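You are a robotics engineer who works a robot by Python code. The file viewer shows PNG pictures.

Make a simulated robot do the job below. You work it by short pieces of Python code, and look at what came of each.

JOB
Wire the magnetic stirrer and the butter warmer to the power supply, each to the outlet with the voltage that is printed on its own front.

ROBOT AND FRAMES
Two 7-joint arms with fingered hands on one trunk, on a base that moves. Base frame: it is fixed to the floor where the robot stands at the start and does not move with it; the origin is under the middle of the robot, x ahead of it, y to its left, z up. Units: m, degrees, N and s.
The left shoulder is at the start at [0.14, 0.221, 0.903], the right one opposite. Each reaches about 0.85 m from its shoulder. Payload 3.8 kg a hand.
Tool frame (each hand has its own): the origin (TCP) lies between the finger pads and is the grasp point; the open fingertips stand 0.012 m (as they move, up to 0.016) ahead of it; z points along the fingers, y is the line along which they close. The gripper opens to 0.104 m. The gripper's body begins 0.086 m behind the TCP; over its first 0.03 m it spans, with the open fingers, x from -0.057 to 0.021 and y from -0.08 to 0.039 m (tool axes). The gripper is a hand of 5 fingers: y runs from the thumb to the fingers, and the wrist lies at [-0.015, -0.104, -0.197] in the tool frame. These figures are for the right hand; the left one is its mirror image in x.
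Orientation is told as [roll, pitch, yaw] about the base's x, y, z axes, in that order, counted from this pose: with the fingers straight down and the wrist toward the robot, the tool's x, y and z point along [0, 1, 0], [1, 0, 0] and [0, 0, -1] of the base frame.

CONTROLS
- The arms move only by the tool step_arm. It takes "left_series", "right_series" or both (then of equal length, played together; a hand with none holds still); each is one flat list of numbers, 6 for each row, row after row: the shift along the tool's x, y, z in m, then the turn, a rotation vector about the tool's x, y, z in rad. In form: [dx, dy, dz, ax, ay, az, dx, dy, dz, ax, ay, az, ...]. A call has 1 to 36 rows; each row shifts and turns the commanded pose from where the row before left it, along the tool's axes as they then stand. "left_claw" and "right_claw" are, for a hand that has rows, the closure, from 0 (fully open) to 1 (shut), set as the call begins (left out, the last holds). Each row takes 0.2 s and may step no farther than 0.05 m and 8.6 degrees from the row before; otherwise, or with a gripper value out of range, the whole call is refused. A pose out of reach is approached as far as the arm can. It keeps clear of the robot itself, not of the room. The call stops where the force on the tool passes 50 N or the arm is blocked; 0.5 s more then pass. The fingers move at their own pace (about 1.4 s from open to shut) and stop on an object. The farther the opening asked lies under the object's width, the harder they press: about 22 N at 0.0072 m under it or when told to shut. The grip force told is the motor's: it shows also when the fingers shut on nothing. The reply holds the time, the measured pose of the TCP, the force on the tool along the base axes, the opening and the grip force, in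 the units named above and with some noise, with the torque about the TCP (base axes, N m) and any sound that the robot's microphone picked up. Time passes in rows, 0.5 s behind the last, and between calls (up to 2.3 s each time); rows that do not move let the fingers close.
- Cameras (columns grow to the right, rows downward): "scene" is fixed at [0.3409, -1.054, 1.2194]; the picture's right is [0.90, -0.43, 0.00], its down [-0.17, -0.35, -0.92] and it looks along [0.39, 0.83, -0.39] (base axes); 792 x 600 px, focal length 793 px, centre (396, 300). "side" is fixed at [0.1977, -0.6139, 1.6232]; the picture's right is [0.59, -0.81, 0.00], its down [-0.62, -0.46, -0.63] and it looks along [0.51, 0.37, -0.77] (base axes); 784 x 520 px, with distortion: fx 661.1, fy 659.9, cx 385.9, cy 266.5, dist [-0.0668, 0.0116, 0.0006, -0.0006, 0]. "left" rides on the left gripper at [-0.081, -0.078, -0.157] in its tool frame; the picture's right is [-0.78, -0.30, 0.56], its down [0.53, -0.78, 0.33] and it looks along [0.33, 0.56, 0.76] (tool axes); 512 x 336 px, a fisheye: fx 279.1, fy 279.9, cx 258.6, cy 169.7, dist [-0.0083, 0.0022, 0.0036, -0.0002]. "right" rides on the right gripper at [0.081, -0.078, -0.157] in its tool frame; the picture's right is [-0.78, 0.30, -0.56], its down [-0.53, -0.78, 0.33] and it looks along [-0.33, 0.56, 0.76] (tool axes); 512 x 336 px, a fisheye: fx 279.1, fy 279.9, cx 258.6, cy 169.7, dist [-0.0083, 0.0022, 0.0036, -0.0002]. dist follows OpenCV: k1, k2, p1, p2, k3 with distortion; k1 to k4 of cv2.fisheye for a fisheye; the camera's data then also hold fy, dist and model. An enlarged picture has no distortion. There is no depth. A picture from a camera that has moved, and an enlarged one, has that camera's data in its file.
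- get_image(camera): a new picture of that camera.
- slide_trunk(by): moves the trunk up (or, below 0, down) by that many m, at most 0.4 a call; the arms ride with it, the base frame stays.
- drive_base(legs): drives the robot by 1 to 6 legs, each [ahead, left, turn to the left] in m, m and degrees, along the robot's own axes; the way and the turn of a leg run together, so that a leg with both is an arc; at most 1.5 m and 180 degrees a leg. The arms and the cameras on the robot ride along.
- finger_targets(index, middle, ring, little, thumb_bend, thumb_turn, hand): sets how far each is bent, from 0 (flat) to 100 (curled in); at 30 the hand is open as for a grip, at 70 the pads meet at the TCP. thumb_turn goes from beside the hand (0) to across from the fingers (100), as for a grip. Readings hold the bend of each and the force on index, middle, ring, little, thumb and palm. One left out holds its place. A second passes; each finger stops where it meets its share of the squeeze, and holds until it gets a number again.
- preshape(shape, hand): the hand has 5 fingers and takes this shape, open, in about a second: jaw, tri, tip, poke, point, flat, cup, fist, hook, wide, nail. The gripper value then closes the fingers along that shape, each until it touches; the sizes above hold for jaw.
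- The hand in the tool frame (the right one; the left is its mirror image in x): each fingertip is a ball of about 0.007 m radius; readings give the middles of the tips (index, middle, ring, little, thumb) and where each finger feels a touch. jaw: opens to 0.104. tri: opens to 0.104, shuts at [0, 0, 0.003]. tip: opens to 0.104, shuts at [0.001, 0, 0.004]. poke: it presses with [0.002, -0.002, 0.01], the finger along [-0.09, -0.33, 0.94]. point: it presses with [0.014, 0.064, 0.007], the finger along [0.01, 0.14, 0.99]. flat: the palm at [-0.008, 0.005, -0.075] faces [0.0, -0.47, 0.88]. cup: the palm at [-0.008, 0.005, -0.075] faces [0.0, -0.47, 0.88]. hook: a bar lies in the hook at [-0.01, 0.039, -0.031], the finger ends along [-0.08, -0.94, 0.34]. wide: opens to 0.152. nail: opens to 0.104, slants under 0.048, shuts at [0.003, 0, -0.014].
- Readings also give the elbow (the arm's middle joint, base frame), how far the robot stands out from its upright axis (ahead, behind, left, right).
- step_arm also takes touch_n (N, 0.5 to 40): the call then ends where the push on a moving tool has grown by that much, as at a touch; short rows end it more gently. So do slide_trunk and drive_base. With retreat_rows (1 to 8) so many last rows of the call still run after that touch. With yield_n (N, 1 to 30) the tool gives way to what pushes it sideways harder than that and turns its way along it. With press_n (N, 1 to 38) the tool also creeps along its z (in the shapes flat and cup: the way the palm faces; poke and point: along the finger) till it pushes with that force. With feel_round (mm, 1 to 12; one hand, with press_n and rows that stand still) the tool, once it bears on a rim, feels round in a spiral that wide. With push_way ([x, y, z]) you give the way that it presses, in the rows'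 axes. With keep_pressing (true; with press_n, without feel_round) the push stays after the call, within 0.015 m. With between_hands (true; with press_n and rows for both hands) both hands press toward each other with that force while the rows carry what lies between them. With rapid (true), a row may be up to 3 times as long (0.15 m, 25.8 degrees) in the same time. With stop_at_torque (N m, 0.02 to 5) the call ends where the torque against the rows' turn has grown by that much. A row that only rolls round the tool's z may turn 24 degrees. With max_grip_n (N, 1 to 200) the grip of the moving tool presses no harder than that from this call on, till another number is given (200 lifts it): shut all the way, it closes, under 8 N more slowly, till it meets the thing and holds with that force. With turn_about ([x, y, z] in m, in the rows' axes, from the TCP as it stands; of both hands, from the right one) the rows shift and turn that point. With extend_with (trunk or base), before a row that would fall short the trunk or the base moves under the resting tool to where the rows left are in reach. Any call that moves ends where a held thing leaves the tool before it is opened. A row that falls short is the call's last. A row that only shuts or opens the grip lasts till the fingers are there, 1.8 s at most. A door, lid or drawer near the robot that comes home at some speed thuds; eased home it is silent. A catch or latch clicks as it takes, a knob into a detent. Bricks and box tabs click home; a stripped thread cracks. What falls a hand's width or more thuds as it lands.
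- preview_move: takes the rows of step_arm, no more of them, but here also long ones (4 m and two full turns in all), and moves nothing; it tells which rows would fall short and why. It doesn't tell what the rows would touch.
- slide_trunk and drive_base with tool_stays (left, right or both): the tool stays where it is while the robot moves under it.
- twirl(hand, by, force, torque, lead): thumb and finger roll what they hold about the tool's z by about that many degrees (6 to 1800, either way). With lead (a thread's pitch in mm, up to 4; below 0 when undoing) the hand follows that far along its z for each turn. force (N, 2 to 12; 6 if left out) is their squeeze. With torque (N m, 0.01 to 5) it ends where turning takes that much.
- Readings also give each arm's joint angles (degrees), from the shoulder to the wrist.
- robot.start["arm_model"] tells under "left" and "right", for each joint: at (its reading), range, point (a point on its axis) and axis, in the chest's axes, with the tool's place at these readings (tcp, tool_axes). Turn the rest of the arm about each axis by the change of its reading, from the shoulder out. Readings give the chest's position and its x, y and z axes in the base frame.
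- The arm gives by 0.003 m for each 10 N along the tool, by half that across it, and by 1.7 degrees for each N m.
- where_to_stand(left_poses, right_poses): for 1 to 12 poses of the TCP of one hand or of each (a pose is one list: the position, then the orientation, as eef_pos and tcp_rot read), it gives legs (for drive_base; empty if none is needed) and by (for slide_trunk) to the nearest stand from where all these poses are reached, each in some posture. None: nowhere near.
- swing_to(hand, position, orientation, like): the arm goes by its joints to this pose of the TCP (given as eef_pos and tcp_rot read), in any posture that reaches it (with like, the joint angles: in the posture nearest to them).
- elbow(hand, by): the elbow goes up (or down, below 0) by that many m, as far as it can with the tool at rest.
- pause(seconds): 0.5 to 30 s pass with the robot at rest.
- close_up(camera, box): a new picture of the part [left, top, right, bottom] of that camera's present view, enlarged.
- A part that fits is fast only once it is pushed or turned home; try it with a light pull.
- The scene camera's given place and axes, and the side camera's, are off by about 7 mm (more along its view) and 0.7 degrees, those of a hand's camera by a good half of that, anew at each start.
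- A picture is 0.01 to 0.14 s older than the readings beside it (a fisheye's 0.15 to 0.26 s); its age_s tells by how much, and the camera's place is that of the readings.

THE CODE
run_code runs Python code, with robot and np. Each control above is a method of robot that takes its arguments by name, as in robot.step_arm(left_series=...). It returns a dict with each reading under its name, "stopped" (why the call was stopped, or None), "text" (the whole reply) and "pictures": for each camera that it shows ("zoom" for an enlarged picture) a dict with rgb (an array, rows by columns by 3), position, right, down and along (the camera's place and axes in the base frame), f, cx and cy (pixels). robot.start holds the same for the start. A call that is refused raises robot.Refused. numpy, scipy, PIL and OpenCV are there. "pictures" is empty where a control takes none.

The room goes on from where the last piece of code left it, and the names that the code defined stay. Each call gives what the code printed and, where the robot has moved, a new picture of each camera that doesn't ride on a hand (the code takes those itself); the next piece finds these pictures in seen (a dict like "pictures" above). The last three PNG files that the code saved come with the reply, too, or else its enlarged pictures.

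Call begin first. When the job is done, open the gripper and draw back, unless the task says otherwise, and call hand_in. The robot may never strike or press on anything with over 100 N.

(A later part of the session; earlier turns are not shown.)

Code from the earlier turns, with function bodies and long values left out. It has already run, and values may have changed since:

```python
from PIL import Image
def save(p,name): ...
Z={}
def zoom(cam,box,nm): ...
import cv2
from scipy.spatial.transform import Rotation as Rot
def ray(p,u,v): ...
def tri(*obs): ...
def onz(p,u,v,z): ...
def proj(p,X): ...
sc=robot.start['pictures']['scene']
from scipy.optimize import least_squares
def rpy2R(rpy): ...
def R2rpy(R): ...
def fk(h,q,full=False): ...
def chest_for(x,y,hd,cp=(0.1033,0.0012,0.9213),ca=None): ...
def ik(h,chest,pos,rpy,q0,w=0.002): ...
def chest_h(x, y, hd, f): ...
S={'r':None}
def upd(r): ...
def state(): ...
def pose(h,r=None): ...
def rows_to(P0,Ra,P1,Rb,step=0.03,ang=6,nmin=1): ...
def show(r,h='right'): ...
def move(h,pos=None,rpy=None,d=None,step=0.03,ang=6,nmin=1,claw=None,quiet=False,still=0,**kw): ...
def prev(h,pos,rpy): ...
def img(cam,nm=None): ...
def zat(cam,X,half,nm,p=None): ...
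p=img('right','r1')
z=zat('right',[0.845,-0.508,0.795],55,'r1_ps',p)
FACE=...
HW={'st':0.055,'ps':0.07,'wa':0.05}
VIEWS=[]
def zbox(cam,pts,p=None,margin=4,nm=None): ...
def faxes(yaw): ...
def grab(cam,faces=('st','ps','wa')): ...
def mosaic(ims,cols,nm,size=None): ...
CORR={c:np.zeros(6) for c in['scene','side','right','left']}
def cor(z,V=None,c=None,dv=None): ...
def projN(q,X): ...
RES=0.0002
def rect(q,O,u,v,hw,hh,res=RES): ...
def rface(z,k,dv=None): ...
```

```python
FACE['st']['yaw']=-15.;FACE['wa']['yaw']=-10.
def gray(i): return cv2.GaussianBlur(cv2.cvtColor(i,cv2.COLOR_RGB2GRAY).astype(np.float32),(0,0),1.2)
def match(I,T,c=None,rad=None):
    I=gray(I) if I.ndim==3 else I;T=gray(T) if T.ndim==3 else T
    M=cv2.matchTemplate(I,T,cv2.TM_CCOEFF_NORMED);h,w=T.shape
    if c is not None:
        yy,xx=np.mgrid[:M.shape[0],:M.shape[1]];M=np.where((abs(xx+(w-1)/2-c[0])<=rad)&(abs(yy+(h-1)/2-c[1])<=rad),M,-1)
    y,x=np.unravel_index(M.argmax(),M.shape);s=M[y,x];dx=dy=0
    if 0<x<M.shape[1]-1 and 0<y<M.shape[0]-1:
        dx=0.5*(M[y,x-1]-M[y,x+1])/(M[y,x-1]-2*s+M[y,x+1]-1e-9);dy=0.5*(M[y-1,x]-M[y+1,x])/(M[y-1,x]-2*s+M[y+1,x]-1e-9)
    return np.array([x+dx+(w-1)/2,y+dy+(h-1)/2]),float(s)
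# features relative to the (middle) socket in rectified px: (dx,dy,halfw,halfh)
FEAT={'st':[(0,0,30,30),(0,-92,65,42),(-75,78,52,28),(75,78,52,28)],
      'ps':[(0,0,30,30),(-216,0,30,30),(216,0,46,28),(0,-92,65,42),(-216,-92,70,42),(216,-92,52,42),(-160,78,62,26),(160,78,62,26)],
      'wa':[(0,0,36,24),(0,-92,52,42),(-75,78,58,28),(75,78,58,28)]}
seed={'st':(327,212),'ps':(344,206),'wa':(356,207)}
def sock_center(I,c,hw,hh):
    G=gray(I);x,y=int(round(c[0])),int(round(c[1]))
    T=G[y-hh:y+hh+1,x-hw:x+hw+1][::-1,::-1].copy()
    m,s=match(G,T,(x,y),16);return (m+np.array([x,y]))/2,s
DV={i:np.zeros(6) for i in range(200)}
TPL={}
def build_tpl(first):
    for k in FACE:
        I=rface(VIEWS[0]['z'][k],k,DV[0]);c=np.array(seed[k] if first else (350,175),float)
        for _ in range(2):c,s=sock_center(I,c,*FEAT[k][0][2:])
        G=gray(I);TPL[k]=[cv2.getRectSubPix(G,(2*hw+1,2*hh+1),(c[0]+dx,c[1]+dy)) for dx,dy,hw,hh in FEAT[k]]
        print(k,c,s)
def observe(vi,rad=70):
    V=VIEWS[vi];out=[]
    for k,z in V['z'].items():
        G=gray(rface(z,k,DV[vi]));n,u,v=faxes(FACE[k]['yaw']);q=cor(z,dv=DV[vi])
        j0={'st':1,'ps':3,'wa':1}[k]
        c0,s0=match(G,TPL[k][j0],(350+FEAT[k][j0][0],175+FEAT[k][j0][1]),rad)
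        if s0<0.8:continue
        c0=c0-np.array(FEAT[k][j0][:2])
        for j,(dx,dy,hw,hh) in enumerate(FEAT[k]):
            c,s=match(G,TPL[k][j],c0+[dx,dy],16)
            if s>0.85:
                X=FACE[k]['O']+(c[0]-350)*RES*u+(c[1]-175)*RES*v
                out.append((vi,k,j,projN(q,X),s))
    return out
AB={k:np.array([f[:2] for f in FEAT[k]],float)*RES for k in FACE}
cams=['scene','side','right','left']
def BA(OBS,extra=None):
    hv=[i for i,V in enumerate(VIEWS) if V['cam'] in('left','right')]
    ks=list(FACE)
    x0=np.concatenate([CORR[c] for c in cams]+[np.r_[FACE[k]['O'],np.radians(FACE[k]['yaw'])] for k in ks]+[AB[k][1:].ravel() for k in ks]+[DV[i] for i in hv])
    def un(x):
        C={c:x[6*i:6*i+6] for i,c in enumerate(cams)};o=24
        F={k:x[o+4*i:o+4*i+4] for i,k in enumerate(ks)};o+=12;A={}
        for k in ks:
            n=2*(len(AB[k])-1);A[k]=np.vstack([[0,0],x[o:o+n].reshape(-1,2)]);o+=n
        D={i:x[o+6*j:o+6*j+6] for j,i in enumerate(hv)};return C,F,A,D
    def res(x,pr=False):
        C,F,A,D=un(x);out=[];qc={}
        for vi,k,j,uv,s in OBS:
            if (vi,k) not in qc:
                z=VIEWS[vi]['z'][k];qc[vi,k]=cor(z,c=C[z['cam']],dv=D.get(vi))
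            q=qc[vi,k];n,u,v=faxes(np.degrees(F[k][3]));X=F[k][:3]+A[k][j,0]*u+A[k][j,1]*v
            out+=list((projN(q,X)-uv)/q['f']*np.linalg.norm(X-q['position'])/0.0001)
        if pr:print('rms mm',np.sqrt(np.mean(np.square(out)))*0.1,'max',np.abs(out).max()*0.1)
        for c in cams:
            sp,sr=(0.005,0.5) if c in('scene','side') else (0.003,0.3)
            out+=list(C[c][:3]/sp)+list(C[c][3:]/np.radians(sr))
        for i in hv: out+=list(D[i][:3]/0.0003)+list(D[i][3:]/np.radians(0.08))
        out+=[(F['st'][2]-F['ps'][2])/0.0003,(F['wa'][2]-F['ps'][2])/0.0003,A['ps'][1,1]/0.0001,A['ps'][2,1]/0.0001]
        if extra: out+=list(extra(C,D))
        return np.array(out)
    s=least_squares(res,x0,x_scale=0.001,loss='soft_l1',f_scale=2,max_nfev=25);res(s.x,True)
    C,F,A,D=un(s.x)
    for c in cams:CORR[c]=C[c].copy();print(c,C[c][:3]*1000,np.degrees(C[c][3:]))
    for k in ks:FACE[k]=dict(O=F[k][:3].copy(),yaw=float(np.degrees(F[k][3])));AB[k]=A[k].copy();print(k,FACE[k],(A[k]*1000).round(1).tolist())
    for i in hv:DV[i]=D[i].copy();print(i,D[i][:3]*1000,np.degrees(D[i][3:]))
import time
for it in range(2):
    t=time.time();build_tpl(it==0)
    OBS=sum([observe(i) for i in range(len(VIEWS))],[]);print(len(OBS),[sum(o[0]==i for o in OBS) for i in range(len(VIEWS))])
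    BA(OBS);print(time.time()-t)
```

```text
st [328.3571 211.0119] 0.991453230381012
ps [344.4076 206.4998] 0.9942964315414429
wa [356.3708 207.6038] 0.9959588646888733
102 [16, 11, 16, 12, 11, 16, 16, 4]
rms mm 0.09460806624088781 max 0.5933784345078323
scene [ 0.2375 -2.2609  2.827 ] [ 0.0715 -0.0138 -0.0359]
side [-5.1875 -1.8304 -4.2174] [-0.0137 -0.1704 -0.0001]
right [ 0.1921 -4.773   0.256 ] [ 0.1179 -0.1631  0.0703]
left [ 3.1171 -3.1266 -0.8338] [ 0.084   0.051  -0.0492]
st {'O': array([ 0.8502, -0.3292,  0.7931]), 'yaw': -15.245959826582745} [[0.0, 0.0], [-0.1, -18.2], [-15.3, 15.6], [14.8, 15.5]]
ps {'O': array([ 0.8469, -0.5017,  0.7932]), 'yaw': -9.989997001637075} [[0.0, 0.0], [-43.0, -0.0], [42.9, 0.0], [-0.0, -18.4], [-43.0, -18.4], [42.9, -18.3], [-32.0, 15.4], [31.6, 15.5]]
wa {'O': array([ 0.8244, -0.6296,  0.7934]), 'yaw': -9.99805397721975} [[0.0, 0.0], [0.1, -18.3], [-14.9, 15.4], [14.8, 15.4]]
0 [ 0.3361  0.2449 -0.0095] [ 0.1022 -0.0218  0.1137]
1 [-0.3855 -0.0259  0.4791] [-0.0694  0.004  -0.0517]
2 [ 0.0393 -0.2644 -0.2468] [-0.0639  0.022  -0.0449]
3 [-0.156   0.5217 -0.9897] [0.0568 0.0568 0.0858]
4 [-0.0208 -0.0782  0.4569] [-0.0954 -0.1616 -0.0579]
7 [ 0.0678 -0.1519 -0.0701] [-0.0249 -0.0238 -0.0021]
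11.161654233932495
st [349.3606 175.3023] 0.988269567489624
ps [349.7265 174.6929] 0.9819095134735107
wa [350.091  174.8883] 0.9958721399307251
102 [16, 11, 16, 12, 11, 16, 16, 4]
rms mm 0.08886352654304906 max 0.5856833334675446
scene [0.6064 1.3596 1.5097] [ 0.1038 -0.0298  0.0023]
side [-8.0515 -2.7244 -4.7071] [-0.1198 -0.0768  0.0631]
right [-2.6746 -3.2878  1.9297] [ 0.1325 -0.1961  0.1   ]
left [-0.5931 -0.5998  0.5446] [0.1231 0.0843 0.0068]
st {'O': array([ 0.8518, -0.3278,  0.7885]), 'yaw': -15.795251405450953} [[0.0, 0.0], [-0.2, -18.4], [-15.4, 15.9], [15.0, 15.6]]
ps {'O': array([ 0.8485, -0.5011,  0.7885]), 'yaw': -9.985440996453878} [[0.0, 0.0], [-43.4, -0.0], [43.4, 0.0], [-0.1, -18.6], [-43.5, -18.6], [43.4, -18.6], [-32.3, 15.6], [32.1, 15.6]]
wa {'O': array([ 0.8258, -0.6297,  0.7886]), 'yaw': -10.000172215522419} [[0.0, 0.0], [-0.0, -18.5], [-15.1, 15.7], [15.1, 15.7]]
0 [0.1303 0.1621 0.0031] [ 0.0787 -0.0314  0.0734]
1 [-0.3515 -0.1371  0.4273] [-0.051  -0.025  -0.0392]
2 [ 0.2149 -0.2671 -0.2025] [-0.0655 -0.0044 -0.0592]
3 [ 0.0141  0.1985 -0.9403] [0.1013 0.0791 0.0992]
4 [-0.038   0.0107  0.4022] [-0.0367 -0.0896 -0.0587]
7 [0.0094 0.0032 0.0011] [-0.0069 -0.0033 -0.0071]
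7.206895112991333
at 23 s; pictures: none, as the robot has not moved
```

```python
move('right',[0.68,-0.50,0.93],[0,-10,-35],quiet=True)
for pos,rpy in [([0.70,-0.54,0.98],[0,-45,-15]),([0.70,-0.52,0.95],[-30,-20,-10]),([0.70,-0.46,0.93],[25,-20,-25])]:
    move('right',pos,rpy,still=3);V=grab('right');print(list(V['z']))
OBS=sum([observe(i) for i in range(len(VIEWS))],[]);print(len(OBS),[sum(o[0]==i for o in OBS) for i in range(len(VIEWS))])
for it in range(2): BA(OBS)
```

```text
t 26.6 stop None pos [0.6848, -0.5066, 0.9397] rot [0.9, -15.6, -32.1] F [-0.1, -0.1, -1.0] T [-0.01, -0.01, -0.01] w 0.104 g 0.1 q [141.6, 110.6, -116.4, 143.7, 42.8, -82.7, 64.5]
['st', 'ps', 'wa']
t 29.0 stop None pos [0.7009, -0.5206, 0.9478] rot [-27.5, -20.1, -11.8] F [-0.5, 0.6, -0.1] T [0.06, 0.0, -0.01] w 0.104 g 0.1 q [133.8, 102.3, -115.2, 143.8, 28.7, -84.0, 49.0]
['st', 'ps', 'wa']
t 30.9 stop None pos [0.7015, -0.5141, 0.9476] rot [-21.3, -20.4, -13.2] F [-0.1, 0.2, 0.0] T [0.0, 0.01, -0.02] w 0.104 g 0.1 q [135.9, 105.0, -114.6, 143.9, 32.8, -80.9, 49.8]
['st', 'ps', 'wa']
150 [16, 11, 16, 12, 11, 16, 16, 4, 16, 16, 16]
rms mm 0.08002372628666013 max 0.6768073196477091
scene [1.1908 2.1553 1.6885] [ 0.1337 -0.0606 -0.0272]
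side [-7.951  -2.5206 -4.4945] [-0.1145 -0.0825  0.0445]
right [-2.9174 -3.2217  1.9743] [ 0.1362 -0.1943  0.0757]
left [-0.5254 -0.7463  1.327 ] [0.1144 0.1117 0.0064]
st {'O': array([ 0.852 , -0.3277,  0.7881]), 'yaw': -15.82774815638161} [[0.0, 0.0], [-0.2, -18.5], [-15.3, 15.8], [15.0, 15.6]]
ps {'O': array([ 0.8487, -0.501 ,  0.7881]), 'yaw': -9.953253207176923} [[0.0, 0.0], [-43.4, -0.0], [43.4, 0.0], [-0.1, -18.6], [-43.5, -18.6], [43.3, -18.6], [-32.3, 15.6], [32.1, 15.6]]
wa {'O': array([ 0.8261, -0.6297,  0.7882]), 'yaw': -9.967046333852846} [[0.0, 0.0], [-0.1, -18.5], [-15.1, 15.6], [15.0, 15.7]]
0 [ 0.3051  0.1052 -0.1141] [ 0.0922 -0.0424  0.0687]
1 [-0.1918 -0.1478  0.2983] [-0.0375 -0.0354 -0.0493]
2 [ 0.3521 -0.3584 -0.3266] [-0.0566 -0.0228 -0.0585]
3 [ 0.0835  0.1015 -1.1612] [0.0927 0.0577 0.1073]
4 [-0.0169 -0.0689  0.2348] [-0.0413 -0.103  -0.0451]
7 [ 0.0145  0.0045 -0.0045] [-0.0082 -0.0019 -0.0074]
8 [-0.1266  0.5266  0.3554] [-0.042   0.0128  0.0211]
9 [0.0443 0.0435 0.1474] [ 0.0051 -0.026  -0.0144]
10 [-0.4981 -0.1492 -0.0059] [ 0.0012  0.074  -0.0327]
rms mm 0.08002372628666013 max 0.6768073196477091
scene [1.1908 2.1553 1.6885] [ 0.1337 -0.0606 -0.0272]
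side [-7.951  -2.5206 -4.4945] [-0.1145 -0.0825  0.0445]
right [-2.9174 -3.2217  1.9743] [ 0.1362 -0.1943  0.0757]
left [-0.5254 -0.7463  1.327 ] [0.1144 0.1117 0.0064]
st {'O': array([ 0.852 , -0.3277,  0.7881]), 'yaw': -15.82774815638161} [[0.0, 0.0], [-0.2, -18.5], [-15.3, 15.8], [15.0, 15.6]]
ps {'O': array([ 0.8487, -0.501 ,  0.7881]), 'yaw': -9.953253207176923} [[0.0, 0.0], [-43.4, -0.0], [43.4, 0.0], [-0.1, -18.6], [-43.5, -18.6], [43.3, -18.6], [-32.3, 15.6], [32.1, 15.6]]
wa {'O': array([ 0.8261, -0.6297,  0.7882]), 'yaw': -9.967046333852846} [[0.0, 0.0], [-0.1, -18.5], [-15.1, 15.6], [15.0, 15.7]]
0 [ 0.3051  0.1052 -0.1141] [ 0.0922 -0.0424  0.0687]
1 [-0.1918 -0.1478  0.2983] [-0.0375 -0.0354 -0.0493]
2 [ 0.3521 -0.3584 -0.3266] [-0.0566 -0.0228 -0.0585]
3 [ 0.0835  0.1015 -1.1612] [0.0927 0.0577 0.1073]
4 [-0.0169 -0.0689  0.2348] [-0.0413 -0.103  -0.0451]
7 [ 0.0145  0.0045 -0.0045] [-0.0082 -0.0019 -0.0074]
8 [-0.1266  0.5266  0.3554] [-0.042   0.0128  0.0211]
9 [0.0443 0.0435 0.1474] [ 0.0051 -0.026  -0.0144]
10 [-0.4981 -0.1492 -0.0059] [ 0.0012  0.074  -0.0327]
at 31 s; pictures: scene, side, 084_zoom.png, 085_zoom.png, 086_zoom.png
```

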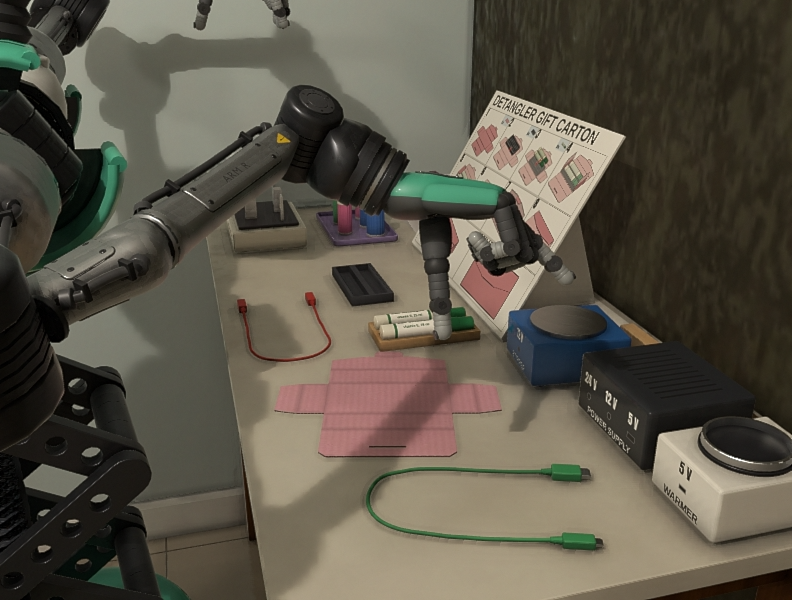

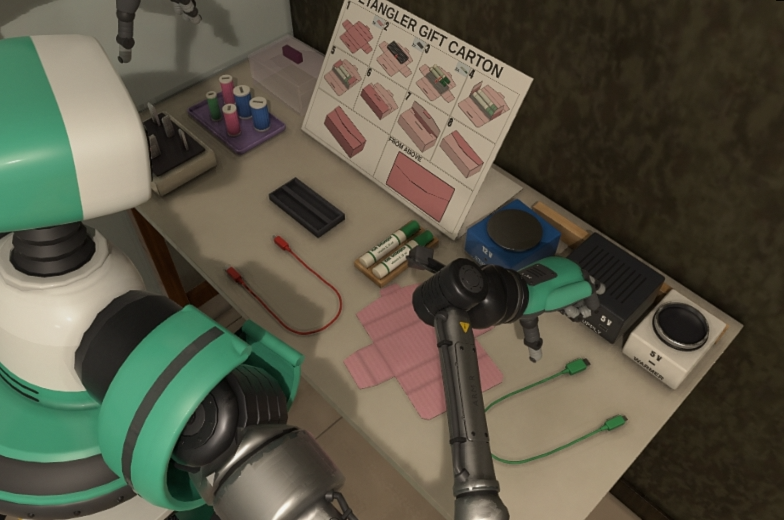

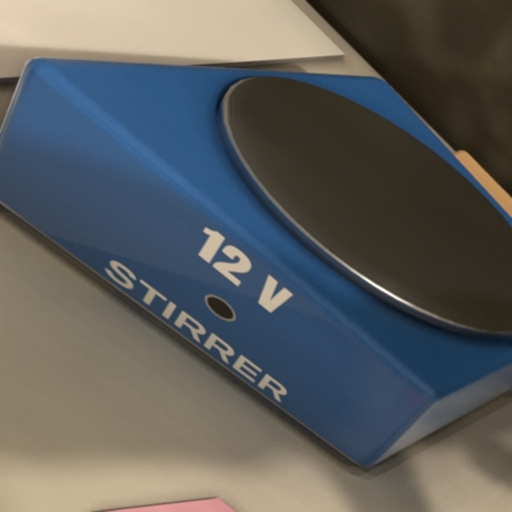

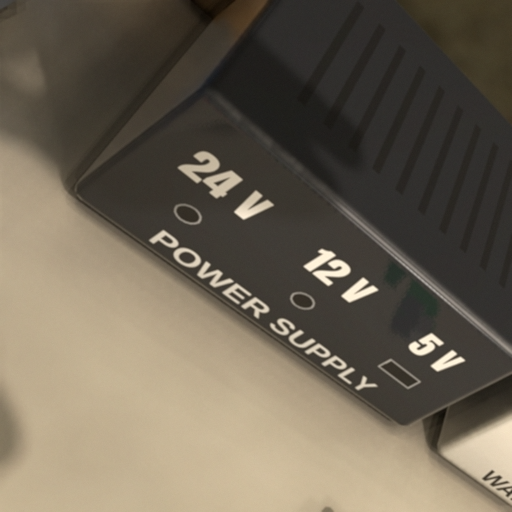

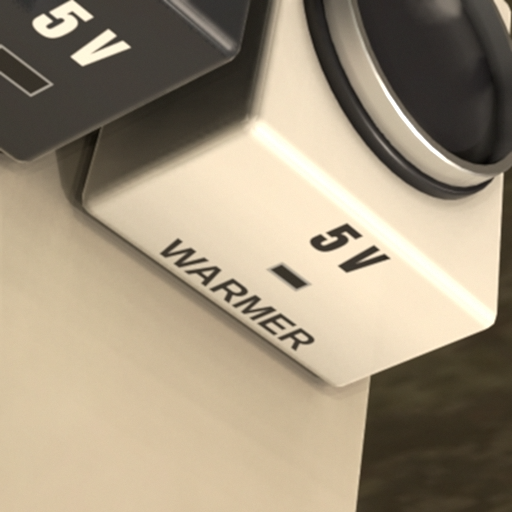

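```python
move('right',[0.76,-0.52,0.93],[0,0,-50])
prev('right',[0.76,-0.535,0.85],[0,0,-122])
move('right',[0.76,-0.535,0.85],[0,0,-122],still=2)
def cube(X,h): return [np.array(X)+h*np.array([a,b,c]) for a in(-1,1) for b in(-1,1) for c in(-0.3,0.3)]
XA=np.array([0.772,-0.540,0.765])
zbox('right',cube(XA,0.022),nm='A_r');zbox('scene',cube(XA,0.022),nm='A_sc');img('right','r');
```

```text
t 33.6 stop None pos [0.7583, -0.5197, 0.9296] rot [-0.3, -0.2, -50.2] F [-0.1, 0.2, -0.7] T [0.02, 0.01, 0.02] w 0.104 g 0.0 q [134.2, 81.3, -113.0, 115.9, 60.2, -90.5, 82.3]
every row is in reach
right fingertips at the last pose, as now bent (base frame): [[0.73, -0.584, 0.848], [0.755, -0.527, 0.897], [0.743, -0.516, 0.905], [0.735, -0.509, 0.912], [0.793, -0.484, 0.848]]
t 36.7 stop None pos [0.7613, -0.5354, 0.8504] rot [0.1, 0.0, -122.0] F [0.3, -0.4, 0.4] T [-0.01, -0.02, 0.01] w 0.104 g 0.1 q [121.5, 57.4, -118.2, 86.8, 80.6, -109.2, 146.6]
at 37 s; pictures: scene, side, A_r.png, A_sc.png, r.png
```

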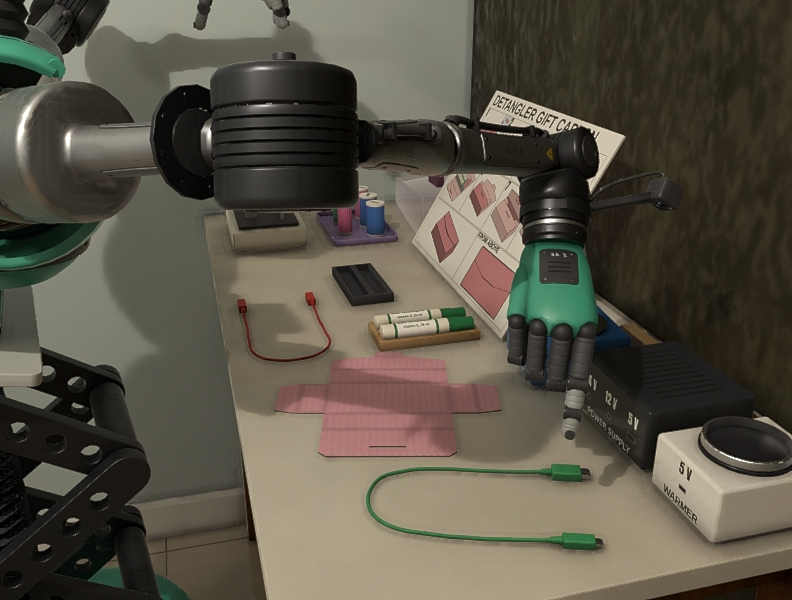

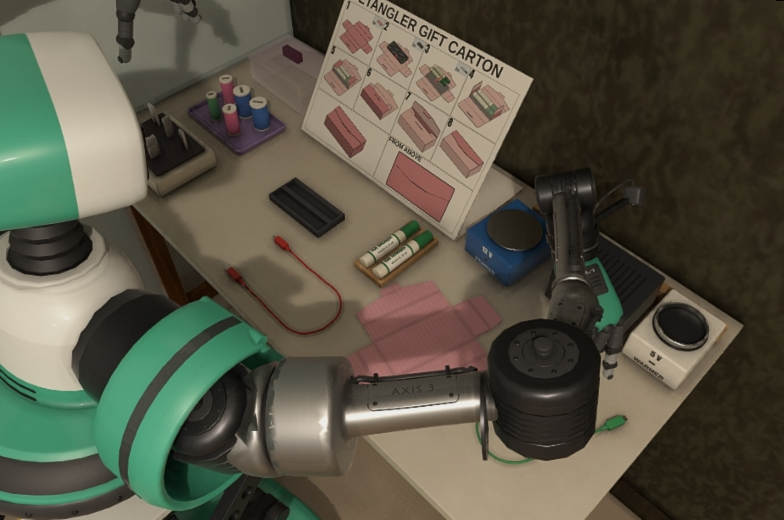

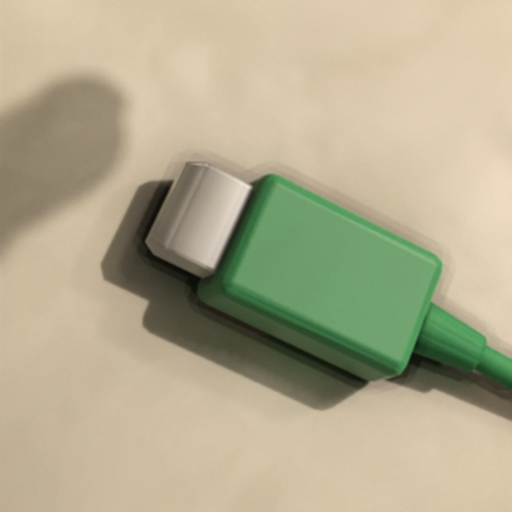

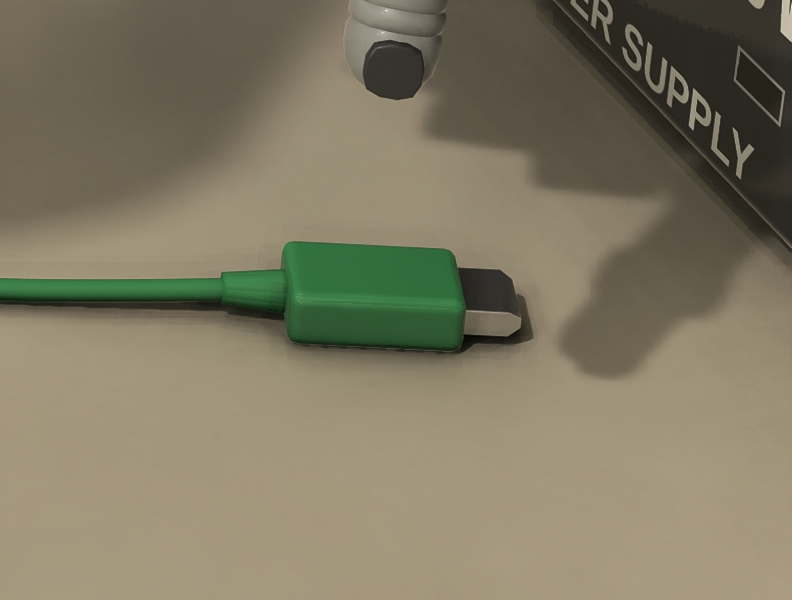

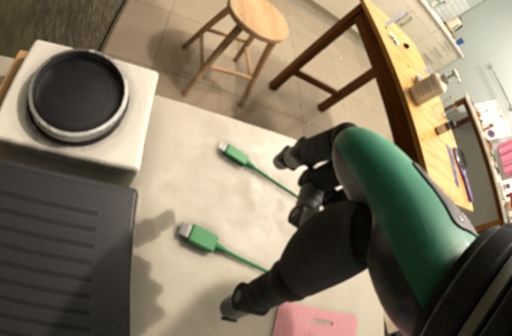

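```python
Ar=cor(Z['A_r']);As=cor(Z['A_sc']);gs=dict(Z['gr_si']);gs['cam']='side';gs=cor(gs)
for nm,o in [('FR',[(Ar,275,179),(As,457,305)]),('FL',[(Ar,224,283),(As,450,253)]),('RR',[(Ar,436,260),(As,298,297)]),('RL',[(Ar,396,366),(As,291,244)]),
             ('mR',[(Ar,205,164),(As,506,312)]),('mL',[(Ar,165,250),(As,500,269)]),('tipRup',[(Ar,189,162),(As,520,317)]),('relief',[(Ar,480,354),(As,221,289)])]:
    print(nm,tri(*o))
o=Z['a'];o['cam']='scene';o2=Z['c'];o2['cam']='side'
sc['cam']='scene'
print(tri((cor(o),162,360),(cor(o2),158,238)))
```

```text
FR (array([ 0.7753, -0.5517,  0.7699]), [0.0001, 0.0001])
FL (array([ 0.7832, -0.5394,  0.7699]), [0.0001, 0.0001])
RR (array([ 0.7537, -0.5391,  0.7698]), [0.0001, 0.0001])
RL (array([ 0.7612, -0.5264,  0.7699]), [0.0, 0.0])
mR (array([ 0.7834, -0.5544,  0.7678]), [0.0002, 0.0002])
mL (array([ 0.7896, -0.5443,  0.7679]), [0.0001, 0.0001])
tipRup (array([ 0.7853, -0.5552,  0.7668]), [0.0001, 0.0001])
relief (array([ 0.7472, -0.5268,  0.7658]), [0.0004, 0.0004])
(array([ 0.8399, -0.3786,  0.7655]), [0.001, 0.001])
at 37 s; pictures: none, as the robot has not moved
```

```python
def plugR(yaw,pitch=0,roll=0):
    # columns: x along the plug, y to its right, z down
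    return Rot.from_euler('ZYX',[yaw,-pitch,roll],degrees=True).as_matrix()@np.diag([1,-1,-1.])
def toolR(yaw,tilt): return plugR(yaw)@Rot.from_euler('y',tilt,degrees=True).as_matrix()
print(toolR(-30.5,15),R2rpy(toolR(-30.5,15)))
TILT=15
cA=np.array([0.7684,-0.5392,0.765]);yA=-30.5
gA=cA-0.001*plugR(yA)[:,0]
r=move('right',gA+[0,0,0.05],toolR(yA,TILT),claw=0.68,still=6)
def tips(r=None,h='right'):
    r=r or S['r'];P,R=pose(h,r);T=np.array(r[h+'_fingertips']);return P+T@R.T
print(r['right_fingertips'],tips())
r=move('right',gA+[0,0,0.028],toolR(yA,TILT),step=0.01,still=2)
zbox('right',cube(cA+[0,0,0.01],0.03),nm='A_r');zbox('scene',cube(cA+[0,0,0.03],0.05),nm='A_sc');
print(r['right_fingertips'],tips())
import copy
def mark(z,pts,nm,rad=None):
    q=cor(z);I=np.asarray(z['rgb']).astype(np.uint8).copy()
    for X in pts:
        uv=projN(q,X);rr=2 if rad is None else rad*q['f']/((X-q['position'])@q['along'])
        cv2.circle(I,(int(uv[0]*16),int(uv[1]*16)),int(rr*16),(255,0,255),1,cv2.LINE_AA,4)
    Image.fromarray(I).save(nm+'.png')
mark(Z['A_r'],tips()[[0,4]],'A_r',0.007);mark(Z['A_sc'],tips()[[0,4]],'A_sc',0.007)
```

```text
[[ 0.8323 -0.5075  0.223 ]
 [-0.4902 -0.8616 -0.1314]
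 [ 0.2588  0.     -0.9659]] [  15.     0.  -120.5]
t 38.6 stop None pos [0.7676, -0.5381, 0.8145] rot [14.8, 0.4, -120.2] F [0.5, 0.3, 0.4] T [0.02, 0.02, -0.03] w 0.0326 g 0.0 q [119.8, 61.1, -121.9, 97.7, 68.8, -100.3, 160.8]
[[0.0009, 0.0235, 0.0041], [-0.0082, -0.004, -0.0467], [-0.0253, -0.0071, -0.0547], [-0.0364, -0.0084, -0.0621], [-0.0002, -0.0241, 0.0031]] [[ 0.7574 -0.5594  0.8106]
 [ 0.7523 -0.5249  0.8576]
 [ 0.7378 -0.5129  0.861 ]
 [ 0.7275 -0.5055  0.8653]
 [ 0.7803 -0.5176  0.8116]]
t 39.7 stop None pos [0.7667, -0.5378, 0.7936] rot [15.3, 0.0, -120.7] F [-0.3, 0.2, 0.1] T [-0.03, -0.01, 0.0] w 0.0331 g 0.1 q [116.9, 60.0, -122.2, 96.7, 67.7, -98.5, 163.0]
[[0.0009, 0.0235, 0.0041], [-0.0082, -0.004, -0.0467], [-0.0253, -0.0071, -0.0547], [-0.0364, -0.0084, -0.0621], [0.0007, -0.0247, 0.0039]] [[ 0.7564 -0.559   0.7899]
 [ 0.7513 -0.524   0.8365]
 [ 0.7369 -0.5119  0.8397]
 [ 0.7267 -0.5043  0.8439]
 [ 0.7808 -0.5174  0.79  ]]
at 40 s; pictures: scene, side, A_r.png, A_sc.png
```

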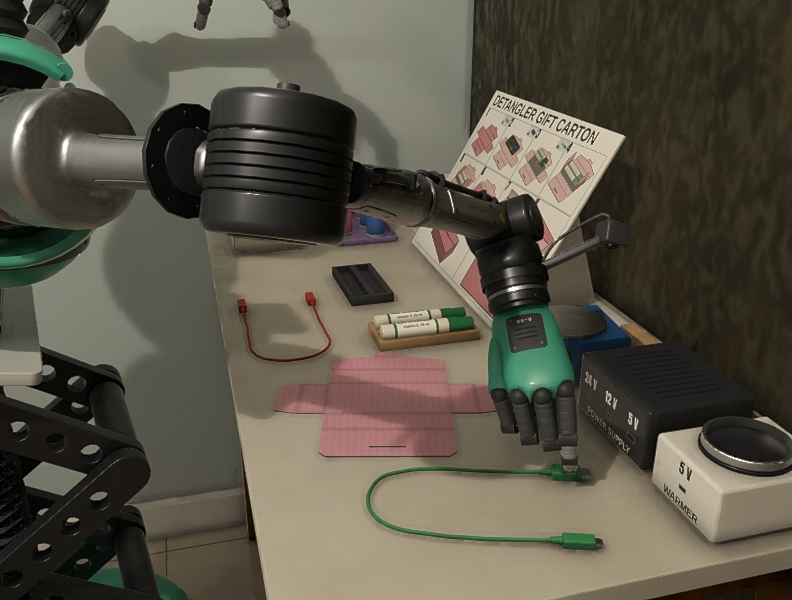

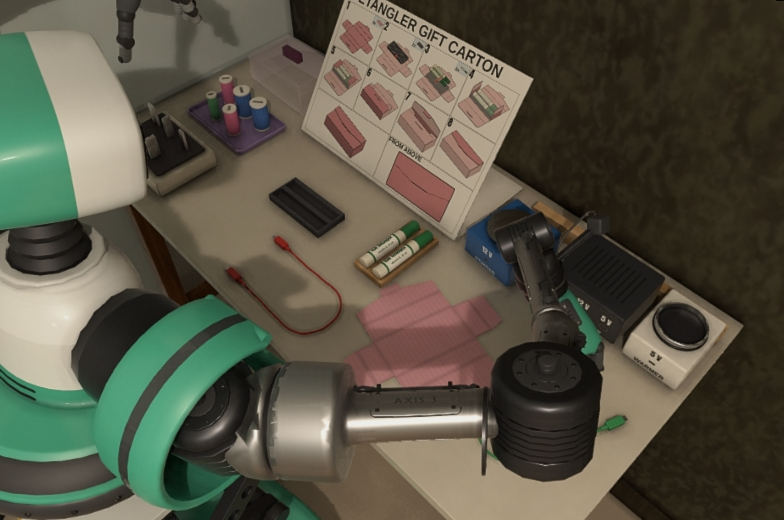

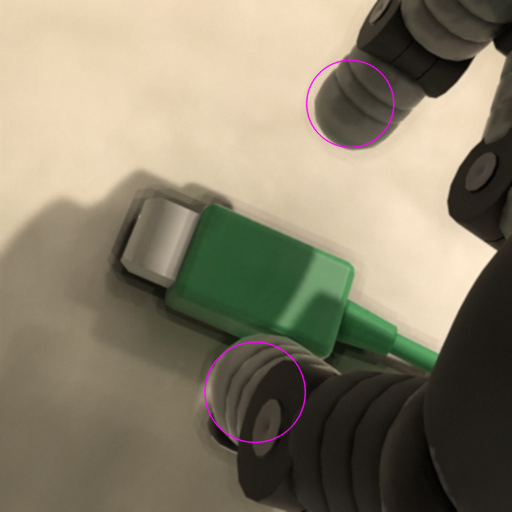

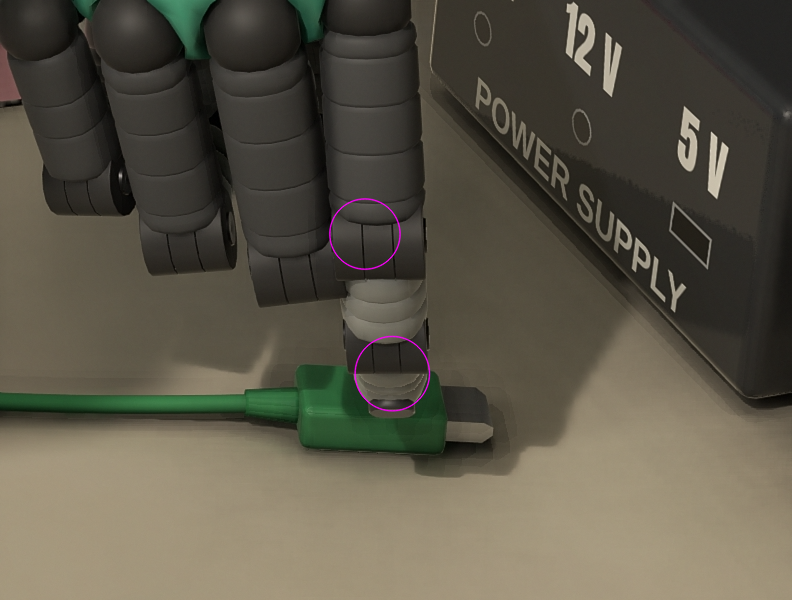

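```python
def avg(n=4,h='right'):
    Ps=[];Rs=[];Fs=[]
    for i in range(n):
        r=state();P,R=pose(h,r);Ps.append(P);Rs.append(R);Fs.append(r[h+'_wrist_force'])
    P=np.mean(Ps,0);R=Rot.from_matrix(np.array(Rs)).mean().as_matrix()
    S['r']=dict(r);S['r'][h+'_eef_pos']=P;S['r'][h+'_tcp_rot']=R2rpy(R);S['r']['F']=np.mean(Fs,0)
    return P,R,np.std(Ps,0),np.std([R2rpy(x) for x in Rs],0),np.mean(Fs,0)
P,R,sp,sr,F=avg(6);print(P,R2rpy(R),sp,sr,F)
r=move('right',gA+[-0.0008,0,0.011],toolR(yA,TILT),step=0.008,still=1);print(tips())
r=move('right',d=[0,0,-0.009],step=0.0006,touch_n=2);print(tips(),r['right_finger forces'])
```

```text
[ 0.7667 -0.538   0.7938] [  15.3       0.     -120.7833] [0. 0. 0.] [0.     0.     0.0373] [-0.0833 -0.05   -0.2167]
t 43.7 stop None pos [0.7672, -0.5392, 0.7754] rot [14.8, -0.1, -120.2] F [-0.3, -0.9, -0.5] T [0.01, 0.01, 0.01] w 0.0331 g 0.0 q [114.6, 59.3, -122.4, 95.4, 67.1, -96.6, 163.0]
[[ 0.757  -0.5605  0.7717]
 [ 0.7521 -0.5257  0.8184]
 [ 0.7376 -0.5137  0.8218]
 [ 0.7273 -0.5062  0.8261]
 [ 0.7811 -0.5187  0.7718]]
t 46.3 stop stopped in row 10 (right hand): the force on the tool changed by as much as was asked; the commanded pose now lies on the row's line, as far along as the tool got pos [0.7675, -0.5394, 0.7718] rot [14.8, -0.1, -120.2] F [0.5, -0.4, 1.2] T [0.02, -0.01, 0.06] w 0.0334 g 0.1 q [114.1, 59.3, -122.3, 95.2, 66.9, -96.2, 163.1]
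[[ 0.7573 -0.5607  0.7681]
 [ 0.7524 -0.5259  0.8148]
 [ 0.7379 -0.5139  0.8182]
 [ 0.7276 -0.5064  0.8225]
 [ 0.7803 -0.5192  0.769 ]] [0.0, 0.0, 0.1, 0.1, 1.0, 0.0]
at 46 s; pictures: scene, side
```

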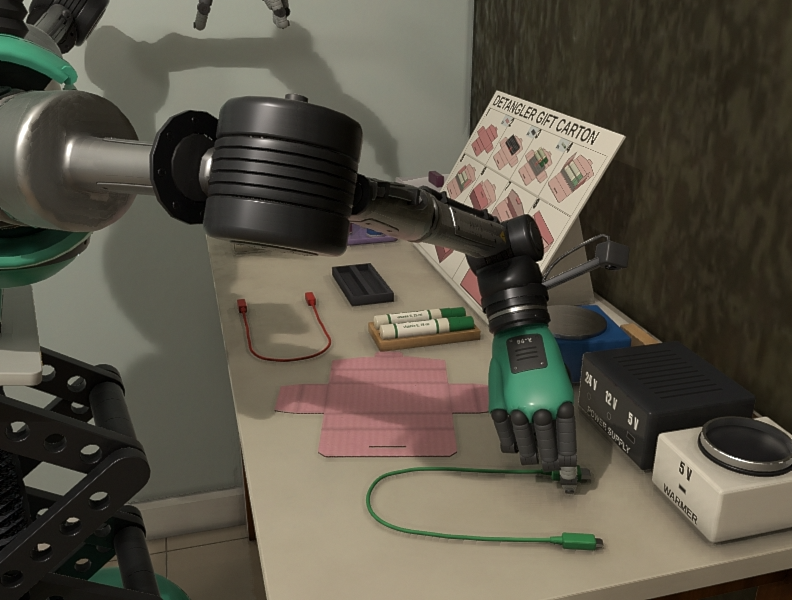

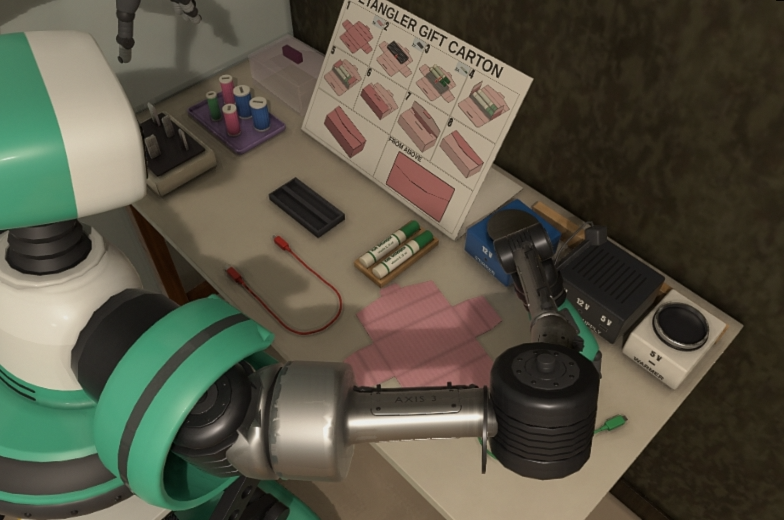

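```python
r=upd(robot.step_arm(right_series=[0.]*6*6,right_claw=1.0,max_grip_n=12));show(r);print(tips(),r['right_finger forces'])
print(r['text'])
zbox('right',cube(cA,0.025),nm='A_r');zbox('scene',cube(cA+[0,0,0.005],0.02),nm='A_sc');
```

```text
t 49.4 stop None pos [0.7678, -0.5393, 0.772] rot [14.8, -0.1, -120.2] F [-0.9, -0.6, 1.0] T [0.04, -0.02, -0.02] w 0.0127 g 5.2 q [114.1, 59.2, -122.3, 95.2, 67.0, -96.3, 163.1]
[[ 0.7625 -0.5516  0.7682]
 [ 0.7479 -0.5255  0.8254]
 [ 0.735  -0.5143  0.8287]
 [ 0.7247 -0.5075  0.8304]
 [ 0.7757 -0.5259  0.7689]] [4.8, 0.0, 0.0, 0.0, 5.9, 0.0]
clock: 49.4
left_eef_pos: [0.6501, 0.0998, 1.15]
left_tcp_rot: [0.0, -0.1, 0.2]
left_wrist_force: [1.0, -0.9, 0.3]
left_mean force: [0.03, -0.16, -0.09]
left_torque: [0.0, 0.02, 0.0]
left_width: 0.1037
left_grasp_force: 0.1
left_shape: jaw
left_bend: [30.0, 30.0, 30.0, 30.0, 30.0, 97.0]
left_finger forces: [0.1, 0.0, 0.0, 0.0, 0.0, 0.0]
left_fingertips: [[-0.0054, 0.0578, 0.0028], [0.0113, 0.0589, 0.0036], [0.028, 0.0595, -0.0002], [0.0434, 0.0578, -0.0188], [0.0003, -0.0598, 0.0019]]
left_joint angles: [137.0, 64.0, -70.7, 122.3, 97.6, -104.5, 59.1]
left_elbow: [0.4458, 0.3723, 1.1636]
right_eef_pos: [0.7678, -0.5393, 0.772]
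right_tcp_rot: [14.8, -0.1, -120.2]
right_wrist_force: [-0.9, -0.6, 1.0]
right_mean force: [0.04, 0.1, 0.81]
right_torque: [0.04, -0.02, -0.02]
right_width: 0.0127
right_grasp_force: 5.2
right_shape: tip
right_bend: [65.0, 100.0, 100.0, 100.0, 65.0, 100.0]
right_finger forces: [4.8, 0.0, 0.0, 0.0, 5.9, 0.0]
right_fingertips: [[0.0006, 0.0133, 0.0041], [-0.0097, -0.0018, -0.0578], [-0.0251, -0.005, -0.0653], [-0.0366, -0.0057, -0.0701], [-0.0007, -0.0156, 0.003]]
right_touch: [[0.0009, 0.0082, 0.0041], -, -, -, [-0.0014, -0.0113, 0.0051]]
right_joint angles: [114.1, 59.2, -122.3, 95.2, 67.0, -96.3, 163.1]
right_elbow: [0.4914, -0.5581, 1.0881]
right joints allow a turn about the tool's z of: [20.0, -130.0]
trunk travel left (down, up): [-0.158, 0.299]
robot x, y, heading: [0.2512, -0.1005, 0.1]
stands out: [0.57, 0.393, 0.543, 0.534]
chest position: [0.2867, -0.0992, 1.0801]
chest axes: [[0.9729, -0.0002, -0.2311], [0.0002, 1.0, 0.0], [0.2311, 0.0, 0.9729]]
at 49 s; pictures: scene, side, A_r.png, A_sc.png
```

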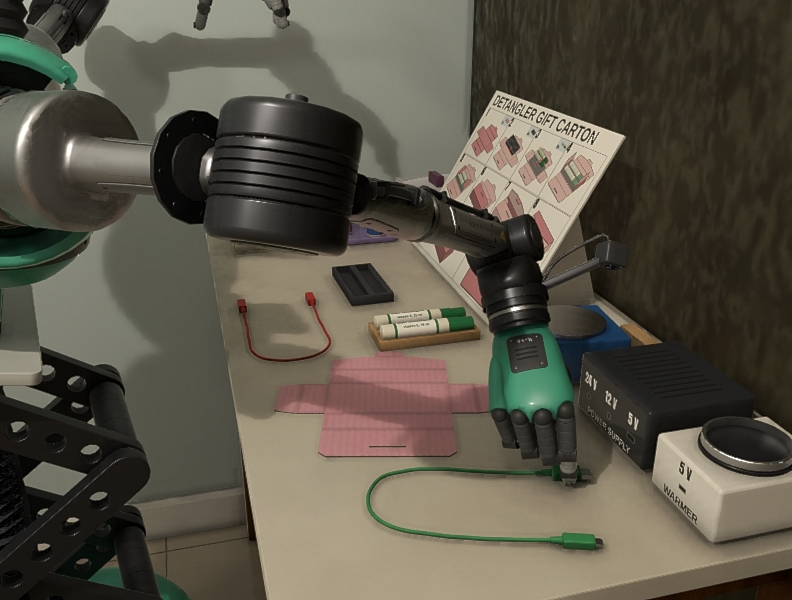

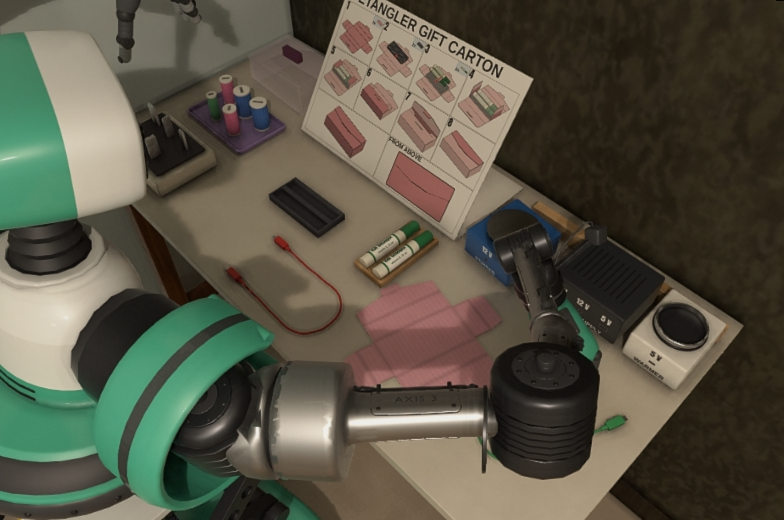

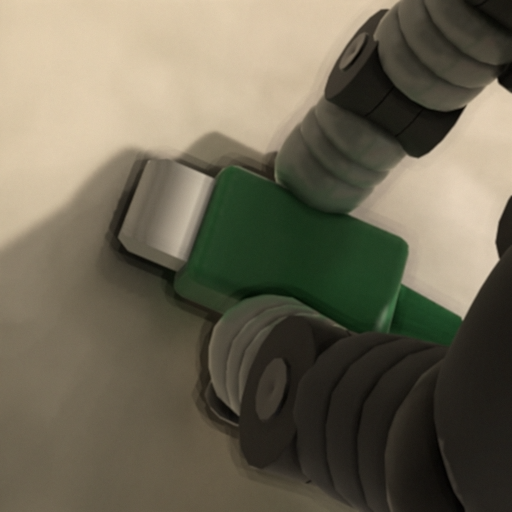

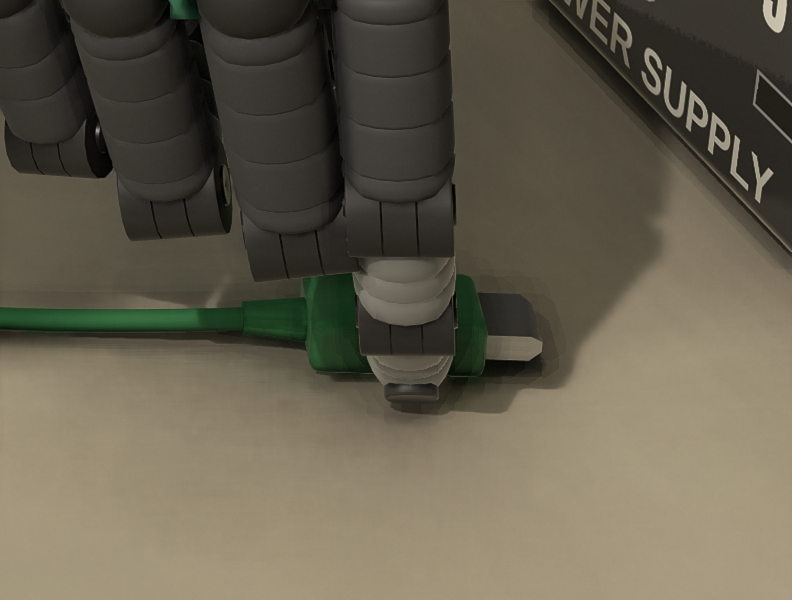

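```python
def fing(r): print('w',r['right_width'],'g',r['right_grasp_force'],'ff',r['right_finger forces'],'tips',r['right_fingertips'][0],r['right_fingertips'][4],'touch',r.get('right_touch'),'bend',r['right_bend'])
r=upd(robot.pause(seconds=1));fing(r)
r=move('right',d=[0,0,0.008],step=0.002,still=3);fing(r)
zbox('right',cube(cA+[0,0,0.008],0.025),nm='A_r');zbox('scene',cube(cA+[0,0,0.008],0.02),nm='A_sc');
```

```text
w 0.0127 g 5.4 ff [4.8, 0.0, 0.1, 0.1, 6.0, 0.1] tips [0.0006, 0.0133, 0.0041] [-0.0007, -0.0156, 0.003] touch [[0.0007, 0.0084, 0.0043], None, None, None, [-0.0004, -0.0102, 0.0051]] bend [65.0, 100.0, 100.0, 100.0, 65.0, 100.0]
t 52.1 stop None pos [0.768, -0.5389, 0.7806] rot [14.8, -0.1, -120.2] F [0.8, 0.5, -0.1] T [0.0, 0.0, 0.06] w 0.013 g 5.2 q [114.7, 59.5, -121.9, 95.5, 67.1, -97.1, 162.6]
w 0.013 g 5.2 ff [4.7, 0.1, 0.1, 0.0, 4.7, 0.0] tips [0.0006, 0.0133, 0.0041] [0.0007, -0.0153, 0.003] touch [[0.0007, 0.0076, 0.0047], None, None, None, [0.0013, -0.0082, 0.0031]] bend [65.0, 100.0, 100.0, 100.0, 65.0, 100.0]
at 52 s; pictures: scene, side, A_r.png, A_sc.png
```

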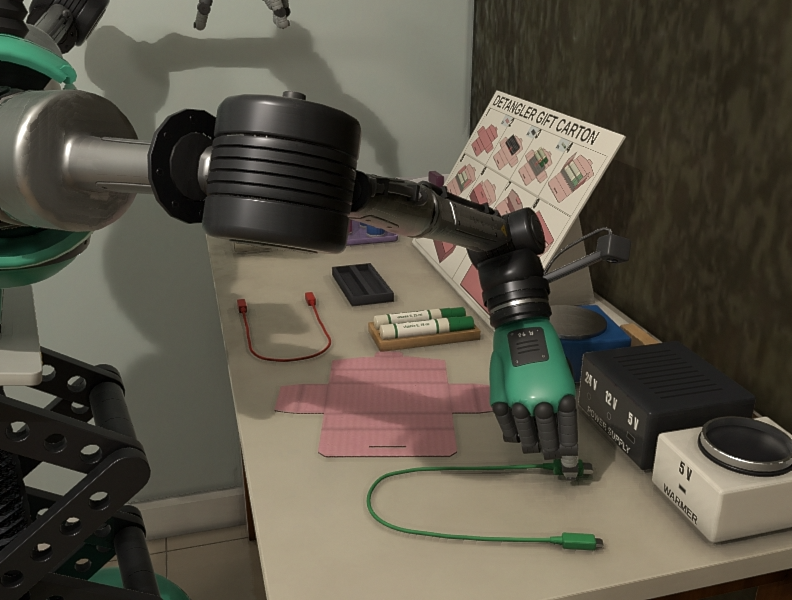

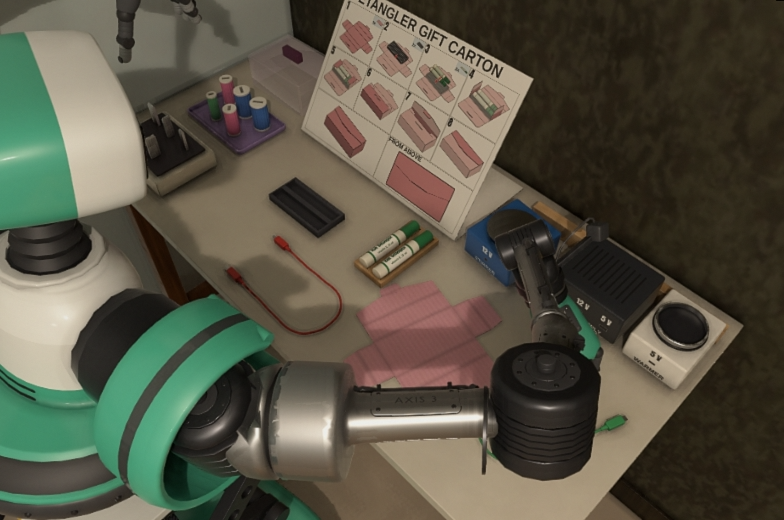

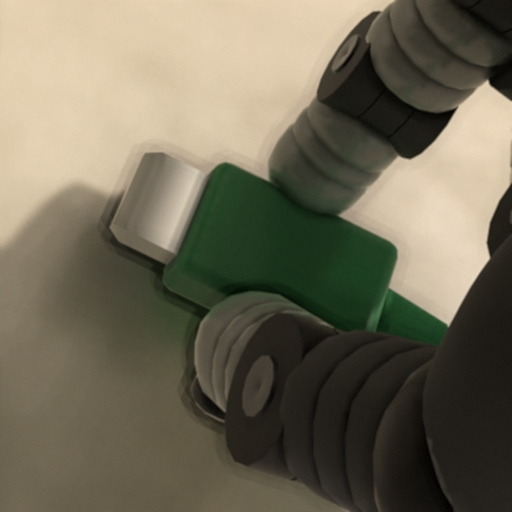

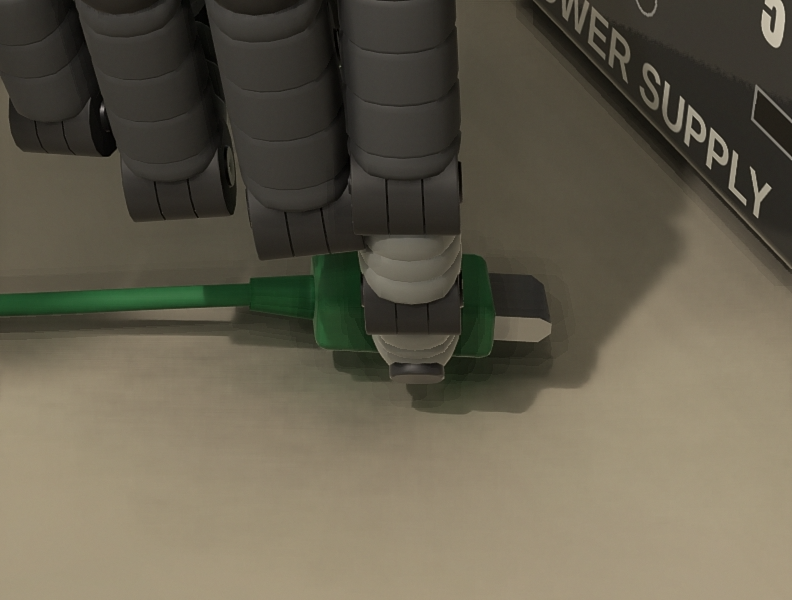

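```python
r=upd(robot.step_arm(right_series=[0.]*6*6,right_claw=1.0,max_grip_n=200));show(r);fing(r)
r=upd(robot.pause(seconds=1));fing(r)
zbox('right',cube(cA+[0,0,0.008],0.025),nm='A_r');zbox('scene',cube(cA+[0,0,0.008],0.02),nm='A_sc');
```

```text
t 53.4 stop None pos [0.768, -0.5388, 0.7805] rot [14.8, -0.1, -120.2] F [0.0, -0.4, 0.2] T [-0.04, -0.01, -0.01] w 0.0113 g 10.1 q [114.7, 59.5, -121.9, 95.5, 67.1, -97.1, 162.6]
w 0.0113 g 10.1 ff [9.4, 0.1, 0.1, 0.0, 9.5, 0.0] tips [0.0006, 0.0122, 0.0042] [0.0007, -0.0153, 0.003] touch [[0.0011, 0.0073, 0.0042], None, None, None, [0.0013, -0.0087, 0.0031]] bend [65.0, 100.0, 100.0, 100.0, 65.0, 100.0]
w 0.0113 g 10.3 ff [9.4, 0.1, 0.0, 0.0, 9.4, 0.0] tips [0.0006, 0.0122, 0.0042] [0.0007, -0.0153, 0.003] touch [[0.0011, 0.0075, 0.0037], None, None, None, [0.0012, -0.0084, 0.0035]] bend [65.0, 100.0, 100.0, 100.0, 65.0, 100.0]
at 54 s; pictures: scene, side, A_r.png, A_sc.png
```

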